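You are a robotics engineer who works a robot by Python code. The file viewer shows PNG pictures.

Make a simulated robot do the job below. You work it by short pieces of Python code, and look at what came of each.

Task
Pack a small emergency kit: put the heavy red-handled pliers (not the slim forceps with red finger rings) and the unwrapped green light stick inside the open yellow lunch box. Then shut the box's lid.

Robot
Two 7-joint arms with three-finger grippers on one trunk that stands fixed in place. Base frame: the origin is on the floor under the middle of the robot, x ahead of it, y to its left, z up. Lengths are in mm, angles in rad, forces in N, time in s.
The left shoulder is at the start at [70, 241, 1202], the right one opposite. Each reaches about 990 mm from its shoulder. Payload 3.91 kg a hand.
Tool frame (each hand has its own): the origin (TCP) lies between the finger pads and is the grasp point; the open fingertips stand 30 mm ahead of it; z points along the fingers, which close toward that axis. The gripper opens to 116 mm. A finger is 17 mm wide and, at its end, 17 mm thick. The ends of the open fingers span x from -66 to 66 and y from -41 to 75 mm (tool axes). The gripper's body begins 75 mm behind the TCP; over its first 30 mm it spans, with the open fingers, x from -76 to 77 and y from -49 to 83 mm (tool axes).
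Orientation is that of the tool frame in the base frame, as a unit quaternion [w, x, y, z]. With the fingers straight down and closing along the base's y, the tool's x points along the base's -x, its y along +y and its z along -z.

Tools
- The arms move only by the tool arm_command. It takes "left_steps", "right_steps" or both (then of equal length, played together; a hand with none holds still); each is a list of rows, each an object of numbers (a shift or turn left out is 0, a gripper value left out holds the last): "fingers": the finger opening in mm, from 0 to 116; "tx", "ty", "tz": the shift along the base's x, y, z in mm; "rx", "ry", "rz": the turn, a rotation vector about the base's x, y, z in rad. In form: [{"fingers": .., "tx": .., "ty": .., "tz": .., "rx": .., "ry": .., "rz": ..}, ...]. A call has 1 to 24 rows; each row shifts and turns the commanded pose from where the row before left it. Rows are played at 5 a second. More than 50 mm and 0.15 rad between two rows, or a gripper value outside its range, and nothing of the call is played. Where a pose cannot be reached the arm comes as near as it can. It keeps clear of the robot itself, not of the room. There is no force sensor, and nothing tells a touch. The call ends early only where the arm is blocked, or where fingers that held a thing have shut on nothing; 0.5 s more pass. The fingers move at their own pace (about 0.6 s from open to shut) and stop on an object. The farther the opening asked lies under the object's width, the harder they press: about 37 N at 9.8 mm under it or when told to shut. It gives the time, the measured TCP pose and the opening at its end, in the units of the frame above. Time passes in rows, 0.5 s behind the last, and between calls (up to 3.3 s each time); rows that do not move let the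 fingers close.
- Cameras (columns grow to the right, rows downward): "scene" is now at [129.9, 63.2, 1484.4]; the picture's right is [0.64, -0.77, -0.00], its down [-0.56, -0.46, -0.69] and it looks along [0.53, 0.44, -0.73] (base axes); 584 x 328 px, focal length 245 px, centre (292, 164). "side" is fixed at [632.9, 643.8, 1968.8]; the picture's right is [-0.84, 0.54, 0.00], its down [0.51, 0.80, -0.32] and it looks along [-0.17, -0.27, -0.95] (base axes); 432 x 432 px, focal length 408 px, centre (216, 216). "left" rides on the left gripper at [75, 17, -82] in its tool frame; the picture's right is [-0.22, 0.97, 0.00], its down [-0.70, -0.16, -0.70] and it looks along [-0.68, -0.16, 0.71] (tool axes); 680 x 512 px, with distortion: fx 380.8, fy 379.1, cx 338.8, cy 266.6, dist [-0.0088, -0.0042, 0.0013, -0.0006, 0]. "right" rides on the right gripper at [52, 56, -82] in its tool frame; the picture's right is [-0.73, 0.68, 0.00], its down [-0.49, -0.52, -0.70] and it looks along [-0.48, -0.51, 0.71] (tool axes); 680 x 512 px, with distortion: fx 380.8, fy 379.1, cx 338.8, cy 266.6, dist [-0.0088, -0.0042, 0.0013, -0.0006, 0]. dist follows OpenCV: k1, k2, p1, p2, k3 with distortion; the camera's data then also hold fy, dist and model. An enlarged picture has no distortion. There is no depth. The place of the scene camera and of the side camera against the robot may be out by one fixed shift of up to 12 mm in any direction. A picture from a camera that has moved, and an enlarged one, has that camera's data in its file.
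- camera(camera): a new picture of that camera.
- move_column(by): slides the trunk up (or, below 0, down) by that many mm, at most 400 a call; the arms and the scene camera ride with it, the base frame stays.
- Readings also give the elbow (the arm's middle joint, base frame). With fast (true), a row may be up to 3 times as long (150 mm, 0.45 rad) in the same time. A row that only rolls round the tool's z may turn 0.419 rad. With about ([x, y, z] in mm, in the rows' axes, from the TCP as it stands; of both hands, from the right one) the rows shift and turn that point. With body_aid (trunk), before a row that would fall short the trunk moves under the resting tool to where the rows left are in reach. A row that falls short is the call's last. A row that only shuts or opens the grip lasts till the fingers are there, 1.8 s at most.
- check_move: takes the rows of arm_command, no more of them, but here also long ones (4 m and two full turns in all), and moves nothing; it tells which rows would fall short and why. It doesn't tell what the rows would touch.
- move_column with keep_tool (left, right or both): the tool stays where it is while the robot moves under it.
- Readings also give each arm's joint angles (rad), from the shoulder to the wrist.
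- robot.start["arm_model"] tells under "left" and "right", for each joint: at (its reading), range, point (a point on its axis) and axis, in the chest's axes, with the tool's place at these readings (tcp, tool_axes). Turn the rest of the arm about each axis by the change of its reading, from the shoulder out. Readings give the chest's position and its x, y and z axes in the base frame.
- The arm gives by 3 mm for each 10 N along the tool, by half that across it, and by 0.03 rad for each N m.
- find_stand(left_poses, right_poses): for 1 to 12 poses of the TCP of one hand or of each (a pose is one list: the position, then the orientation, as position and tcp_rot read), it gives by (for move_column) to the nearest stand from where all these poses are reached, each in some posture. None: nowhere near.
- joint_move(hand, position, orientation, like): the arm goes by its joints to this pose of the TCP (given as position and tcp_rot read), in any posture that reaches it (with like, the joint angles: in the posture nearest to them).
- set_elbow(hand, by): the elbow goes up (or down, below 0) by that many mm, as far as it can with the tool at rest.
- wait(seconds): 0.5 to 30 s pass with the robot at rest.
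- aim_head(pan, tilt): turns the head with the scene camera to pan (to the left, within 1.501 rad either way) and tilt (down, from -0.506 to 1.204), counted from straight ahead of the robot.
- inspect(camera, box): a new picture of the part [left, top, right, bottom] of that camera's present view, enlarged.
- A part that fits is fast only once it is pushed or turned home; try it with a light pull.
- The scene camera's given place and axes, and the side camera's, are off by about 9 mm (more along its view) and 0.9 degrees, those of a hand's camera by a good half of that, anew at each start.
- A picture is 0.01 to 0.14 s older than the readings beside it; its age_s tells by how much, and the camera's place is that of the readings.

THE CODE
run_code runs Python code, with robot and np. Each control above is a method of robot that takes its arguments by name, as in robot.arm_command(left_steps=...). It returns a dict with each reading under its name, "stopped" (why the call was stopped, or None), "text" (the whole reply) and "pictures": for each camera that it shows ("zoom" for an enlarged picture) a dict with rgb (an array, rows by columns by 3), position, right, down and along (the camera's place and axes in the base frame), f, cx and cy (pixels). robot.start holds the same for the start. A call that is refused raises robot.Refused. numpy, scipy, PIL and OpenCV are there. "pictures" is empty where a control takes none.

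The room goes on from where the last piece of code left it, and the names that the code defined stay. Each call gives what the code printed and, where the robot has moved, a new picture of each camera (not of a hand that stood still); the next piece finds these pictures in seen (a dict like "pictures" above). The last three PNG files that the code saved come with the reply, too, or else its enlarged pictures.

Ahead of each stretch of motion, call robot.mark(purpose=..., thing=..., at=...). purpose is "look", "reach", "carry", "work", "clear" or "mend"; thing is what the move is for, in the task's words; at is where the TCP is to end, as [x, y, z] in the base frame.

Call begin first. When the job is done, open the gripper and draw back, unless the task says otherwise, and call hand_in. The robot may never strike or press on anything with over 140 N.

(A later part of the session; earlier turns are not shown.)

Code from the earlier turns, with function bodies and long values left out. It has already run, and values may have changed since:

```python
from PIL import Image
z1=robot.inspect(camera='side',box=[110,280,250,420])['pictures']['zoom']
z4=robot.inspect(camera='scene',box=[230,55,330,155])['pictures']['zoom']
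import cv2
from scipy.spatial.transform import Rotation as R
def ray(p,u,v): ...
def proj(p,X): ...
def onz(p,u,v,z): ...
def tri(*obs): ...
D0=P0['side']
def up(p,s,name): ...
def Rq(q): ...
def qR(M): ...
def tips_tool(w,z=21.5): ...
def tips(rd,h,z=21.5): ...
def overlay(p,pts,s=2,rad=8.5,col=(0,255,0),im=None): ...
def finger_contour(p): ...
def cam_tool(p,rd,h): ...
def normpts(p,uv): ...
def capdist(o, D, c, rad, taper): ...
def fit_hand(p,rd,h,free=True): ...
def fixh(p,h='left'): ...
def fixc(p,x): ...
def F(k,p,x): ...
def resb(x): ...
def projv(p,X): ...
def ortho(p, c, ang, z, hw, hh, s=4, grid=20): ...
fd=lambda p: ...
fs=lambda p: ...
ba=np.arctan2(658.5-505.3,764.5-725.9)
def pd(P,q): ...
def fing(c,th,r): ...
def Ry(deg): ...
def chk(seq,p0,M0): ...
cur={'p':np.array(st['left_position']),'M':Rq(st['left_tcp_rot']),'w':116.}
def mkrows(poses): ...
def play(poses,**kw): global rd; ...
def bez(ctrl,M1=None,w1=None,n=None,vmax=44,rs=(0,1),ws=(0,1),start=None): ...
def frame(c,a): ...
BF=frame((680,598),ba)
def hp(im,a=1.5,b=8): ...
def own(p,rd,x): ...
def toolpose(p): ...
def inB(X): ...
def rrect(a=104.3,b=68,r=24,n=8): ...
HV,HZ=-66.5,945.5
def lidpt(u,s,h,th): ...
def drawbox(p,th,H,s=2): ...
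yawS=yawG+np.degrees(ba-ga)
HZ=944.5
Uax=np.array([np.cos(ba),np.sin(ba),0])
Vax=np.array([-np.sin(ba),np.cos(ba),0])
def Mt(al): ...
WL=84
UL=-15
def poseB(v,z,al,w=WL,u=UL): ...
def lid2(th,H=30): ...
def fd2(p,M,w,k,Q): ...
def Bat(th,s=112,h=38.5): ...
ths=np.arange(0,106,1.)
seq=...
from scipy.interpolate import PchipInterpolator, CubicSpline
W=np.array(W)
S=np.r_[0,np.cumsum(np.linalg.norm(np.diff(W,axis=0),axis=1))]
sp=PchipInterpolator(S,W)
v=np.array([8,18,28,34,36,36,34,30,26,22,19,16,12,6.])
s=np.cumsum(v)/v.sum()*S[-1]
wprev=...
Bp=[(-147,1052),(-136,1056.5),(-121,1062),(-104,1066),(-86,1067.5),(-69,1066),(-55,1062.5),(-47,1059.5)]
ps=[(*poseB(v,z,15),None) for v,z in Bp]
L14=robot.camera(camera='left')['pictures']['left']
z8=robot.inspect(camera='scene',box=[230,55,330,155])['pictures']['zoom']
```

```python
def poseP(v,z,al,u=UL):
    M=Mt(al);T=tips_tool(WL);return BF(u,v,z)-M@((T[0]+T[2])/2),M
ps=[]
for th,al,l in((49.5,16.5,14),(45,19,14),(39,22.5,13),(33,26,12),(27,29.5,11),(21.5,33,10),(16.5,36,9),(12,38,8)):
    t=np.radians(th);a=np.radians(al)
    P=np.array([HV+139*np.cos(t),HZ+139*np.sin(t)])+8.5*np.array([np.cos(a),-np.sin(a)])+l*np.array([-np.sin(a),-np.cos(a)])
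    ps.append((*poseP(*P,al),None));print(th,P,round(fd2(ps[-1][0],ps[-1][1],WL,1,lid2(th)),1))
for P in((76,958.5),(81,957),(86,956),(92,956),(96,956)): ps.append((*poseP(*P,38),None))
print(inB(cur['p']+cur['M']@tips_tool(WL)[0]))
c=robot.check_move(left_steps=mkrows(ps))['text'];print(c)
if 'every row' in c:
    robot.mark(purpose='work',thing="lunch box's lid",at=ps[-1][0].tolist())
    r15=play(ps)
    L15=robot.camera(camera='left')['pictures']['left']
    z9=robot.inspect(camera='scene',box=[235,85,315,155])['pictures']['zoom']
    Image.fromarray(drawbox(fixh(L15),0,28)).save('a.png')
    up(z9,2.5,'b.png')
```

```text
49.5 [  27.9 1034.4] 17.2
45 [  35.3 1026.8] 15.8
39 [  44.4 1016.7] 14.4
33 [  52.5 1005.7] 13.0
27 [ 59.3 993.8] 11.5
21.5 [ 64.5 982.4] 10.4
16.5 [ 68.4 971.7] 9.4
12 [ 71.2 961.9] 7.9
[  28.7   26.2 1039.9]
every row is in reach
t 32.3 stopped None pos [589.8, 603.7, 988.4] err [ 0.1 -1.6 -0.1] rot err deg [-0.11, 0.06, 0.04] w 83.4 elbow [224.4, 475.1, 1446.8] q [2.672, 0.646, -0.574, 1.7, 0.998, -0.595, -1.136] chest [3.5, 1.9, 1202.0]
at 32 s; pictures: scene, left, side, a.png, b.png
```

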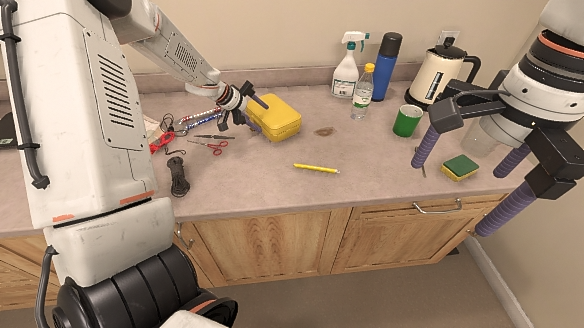

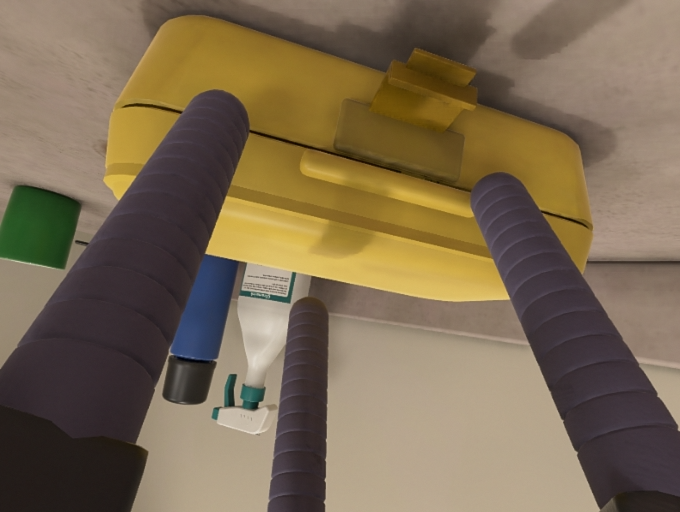

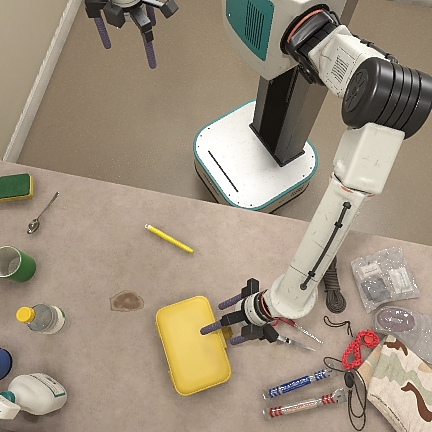

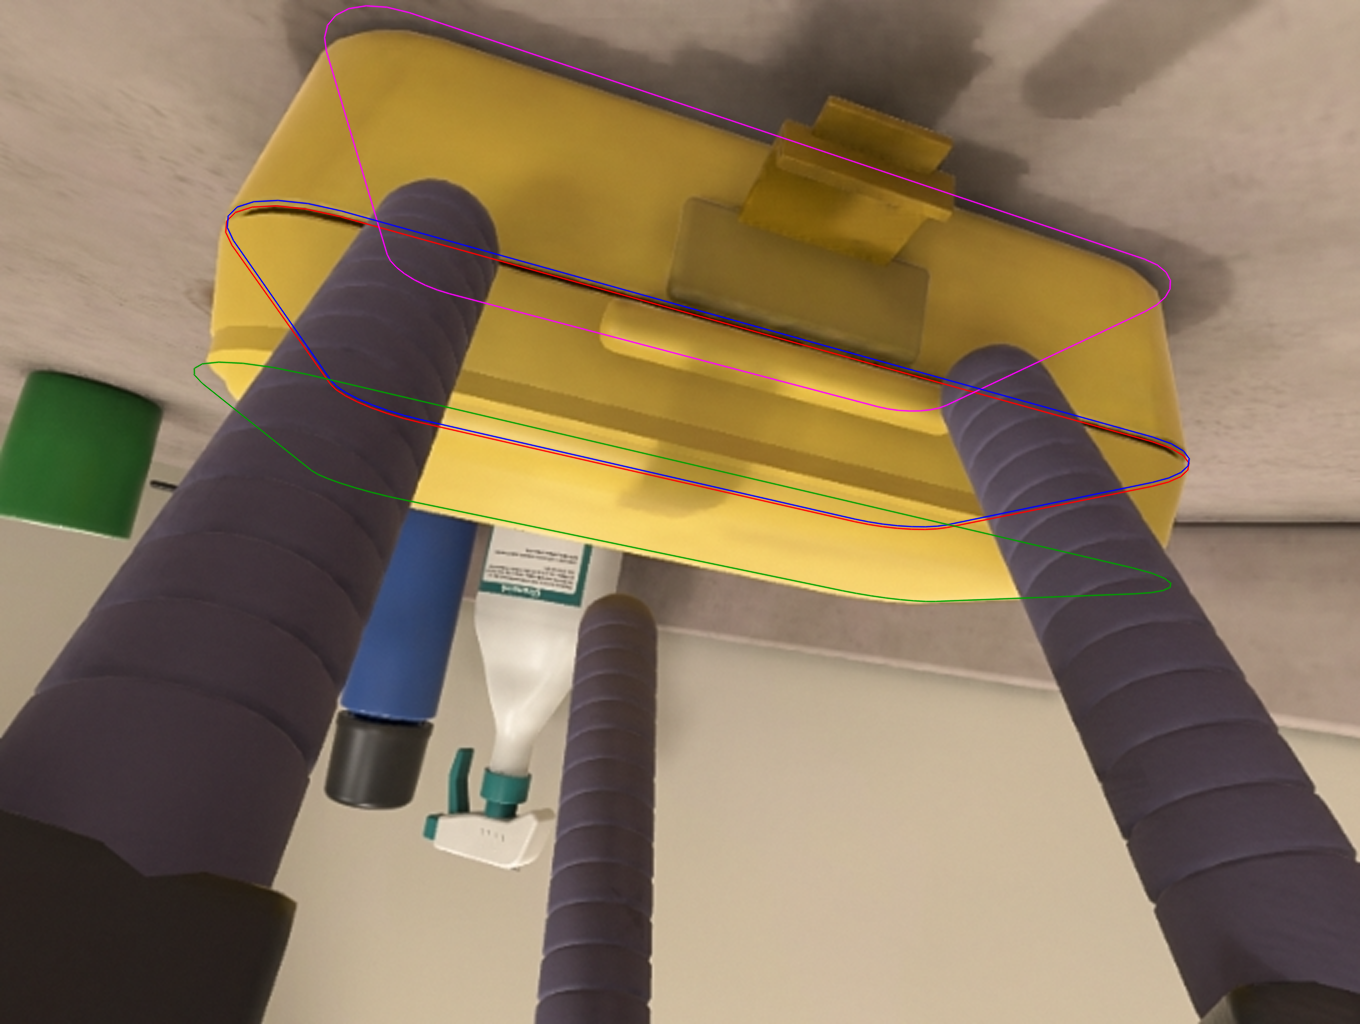

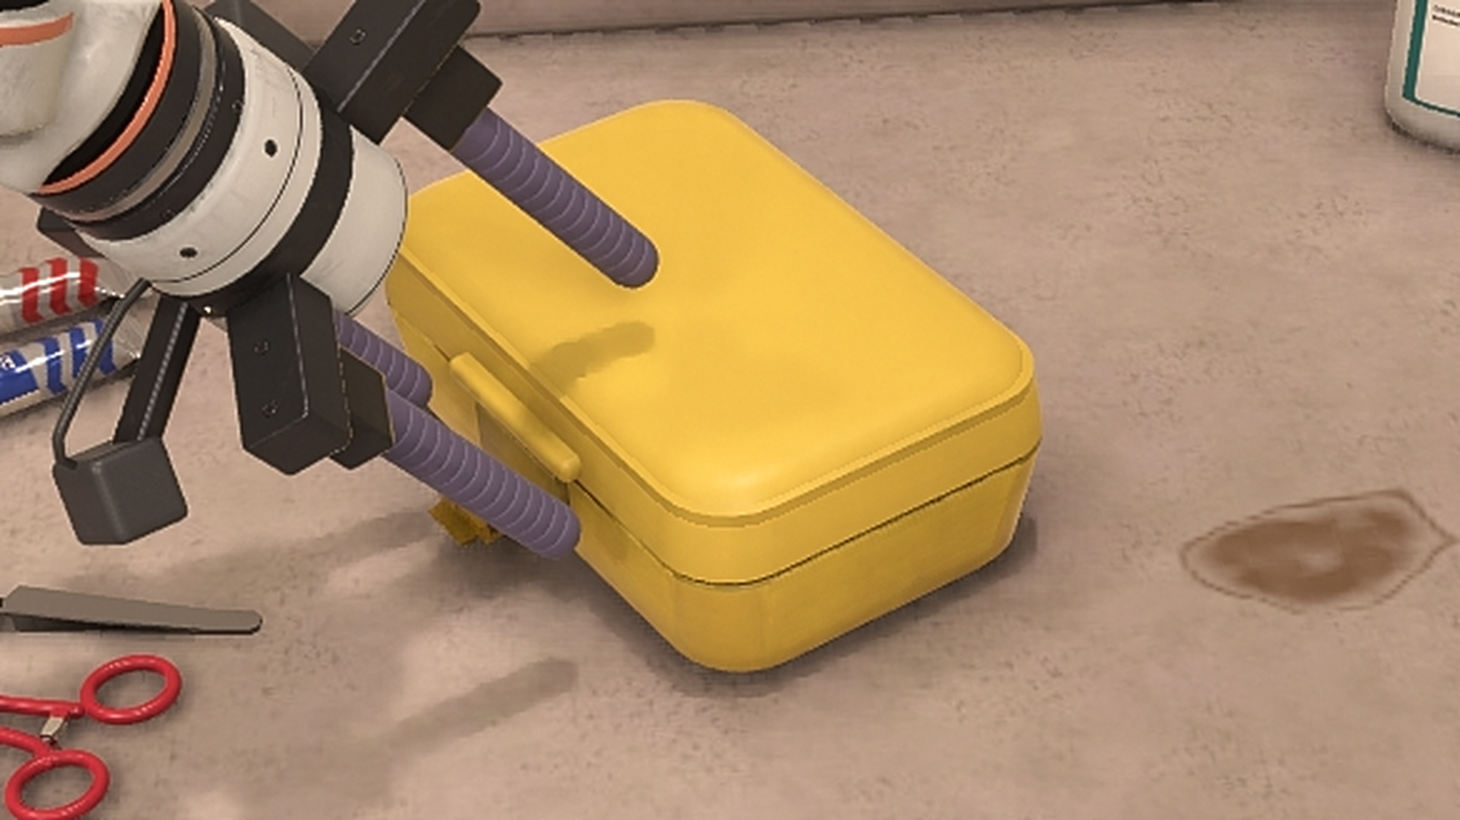

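```python
g=BF(-15,160,1130)
robot.mark(purpose='clear',thing="lunch box's lid",at=g.tolist())
r16=play(bez([BF(-15,135,1040),g],Mt(25),116,rs=(0.15,1),ws=(0.25,0.9)))
z10=robot.inspect(camera='scene',box=[235,85,315,155])['pictures']['zoom']
up(z10,2.5,'a.png')
D1=robot.camera(camera='side')['pictures']['side']
Image.fromarray(cv2.resize(np.hstack([D0['rgb'],D1['rgb']]),None,fx=2,fy=2,interpolation=cv2.INTER_CUBIC)).save('b.png')
```

```text
t 33.8 stopped None pos [519.9, 623.3, 1131.2] err [-1.3  0.8  1.2] rot err deg [0.13, 0.09, 0.06] w 115.6 elbow [208.1, 369.0, 1522.0] q [2.793, 0.3, -0.827, 1.689, 0.878, -1.03, -0.668] chest [3.0, 1.2, 1202.3]
at 34 s; pictures: scene, left, side, a.png, b.png
```

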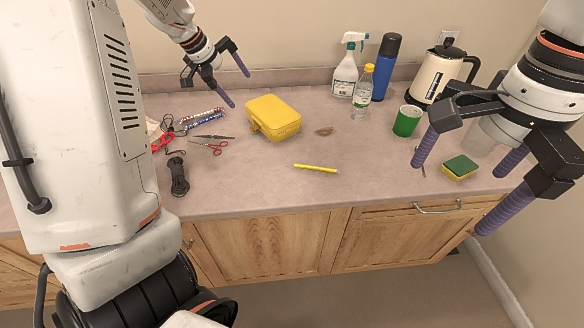

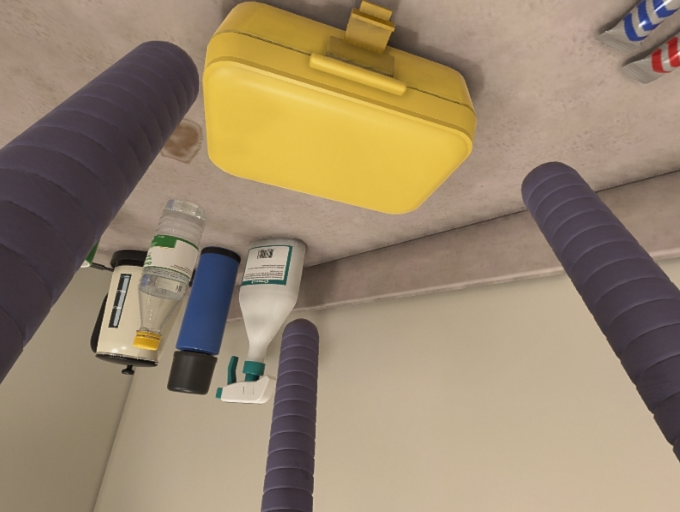

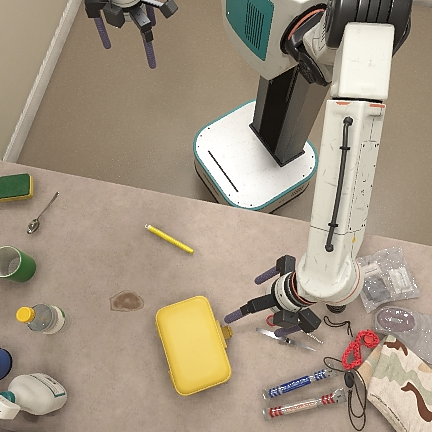

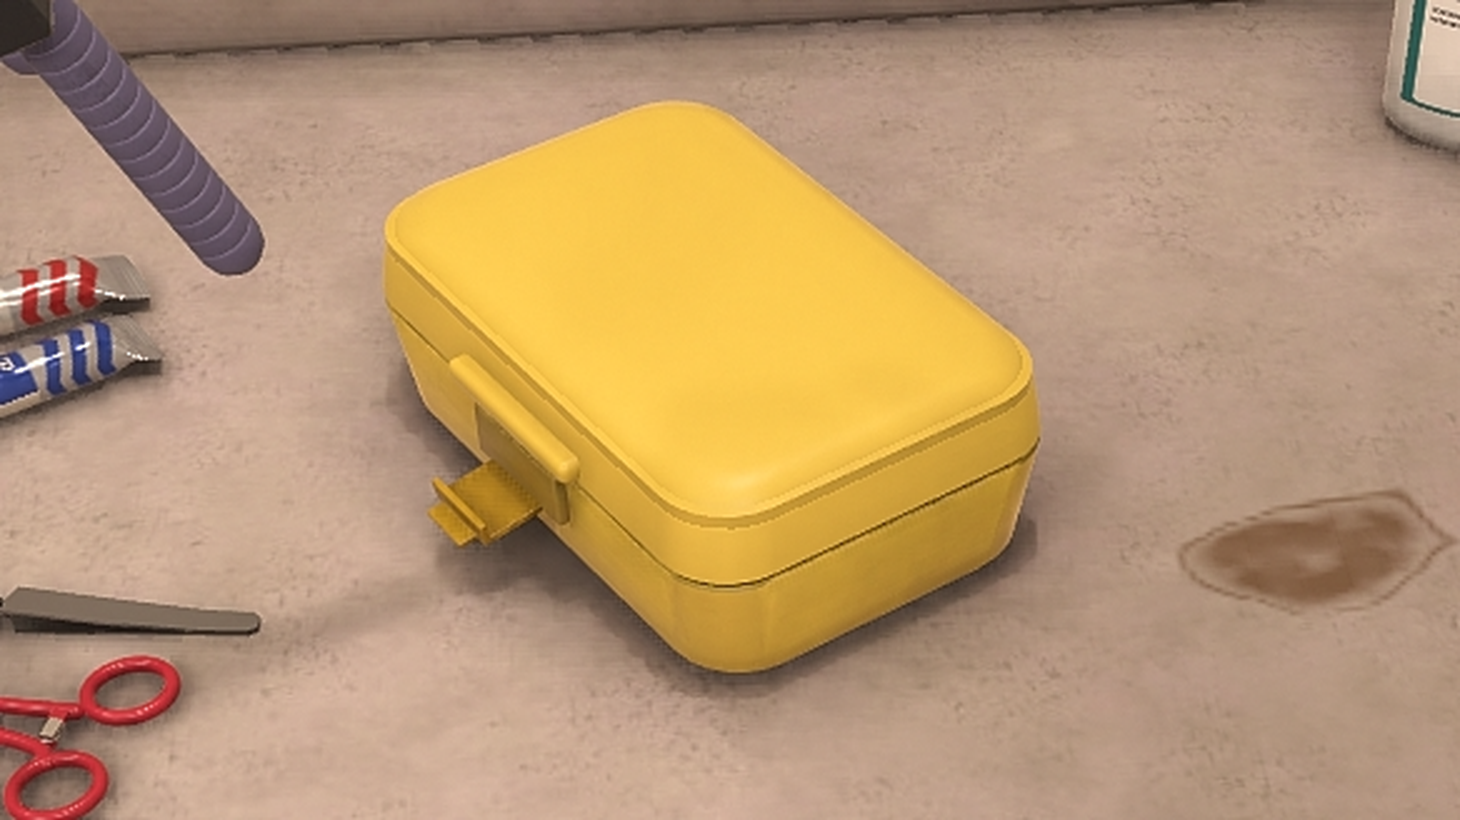

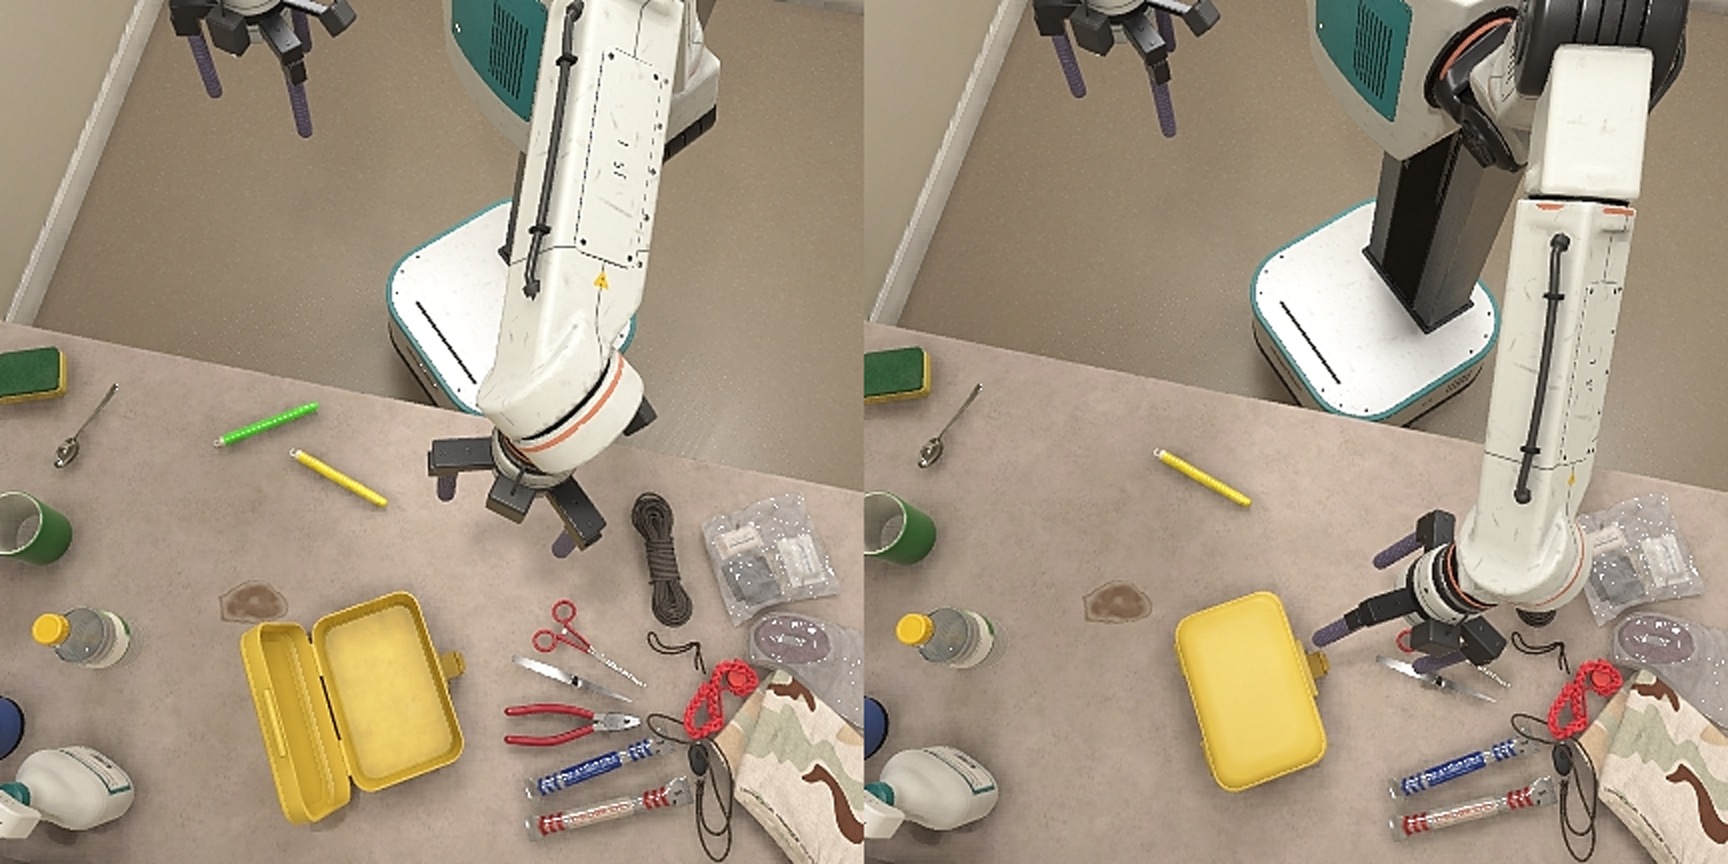

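Request:
hand_in()

```text
Handed in.
```

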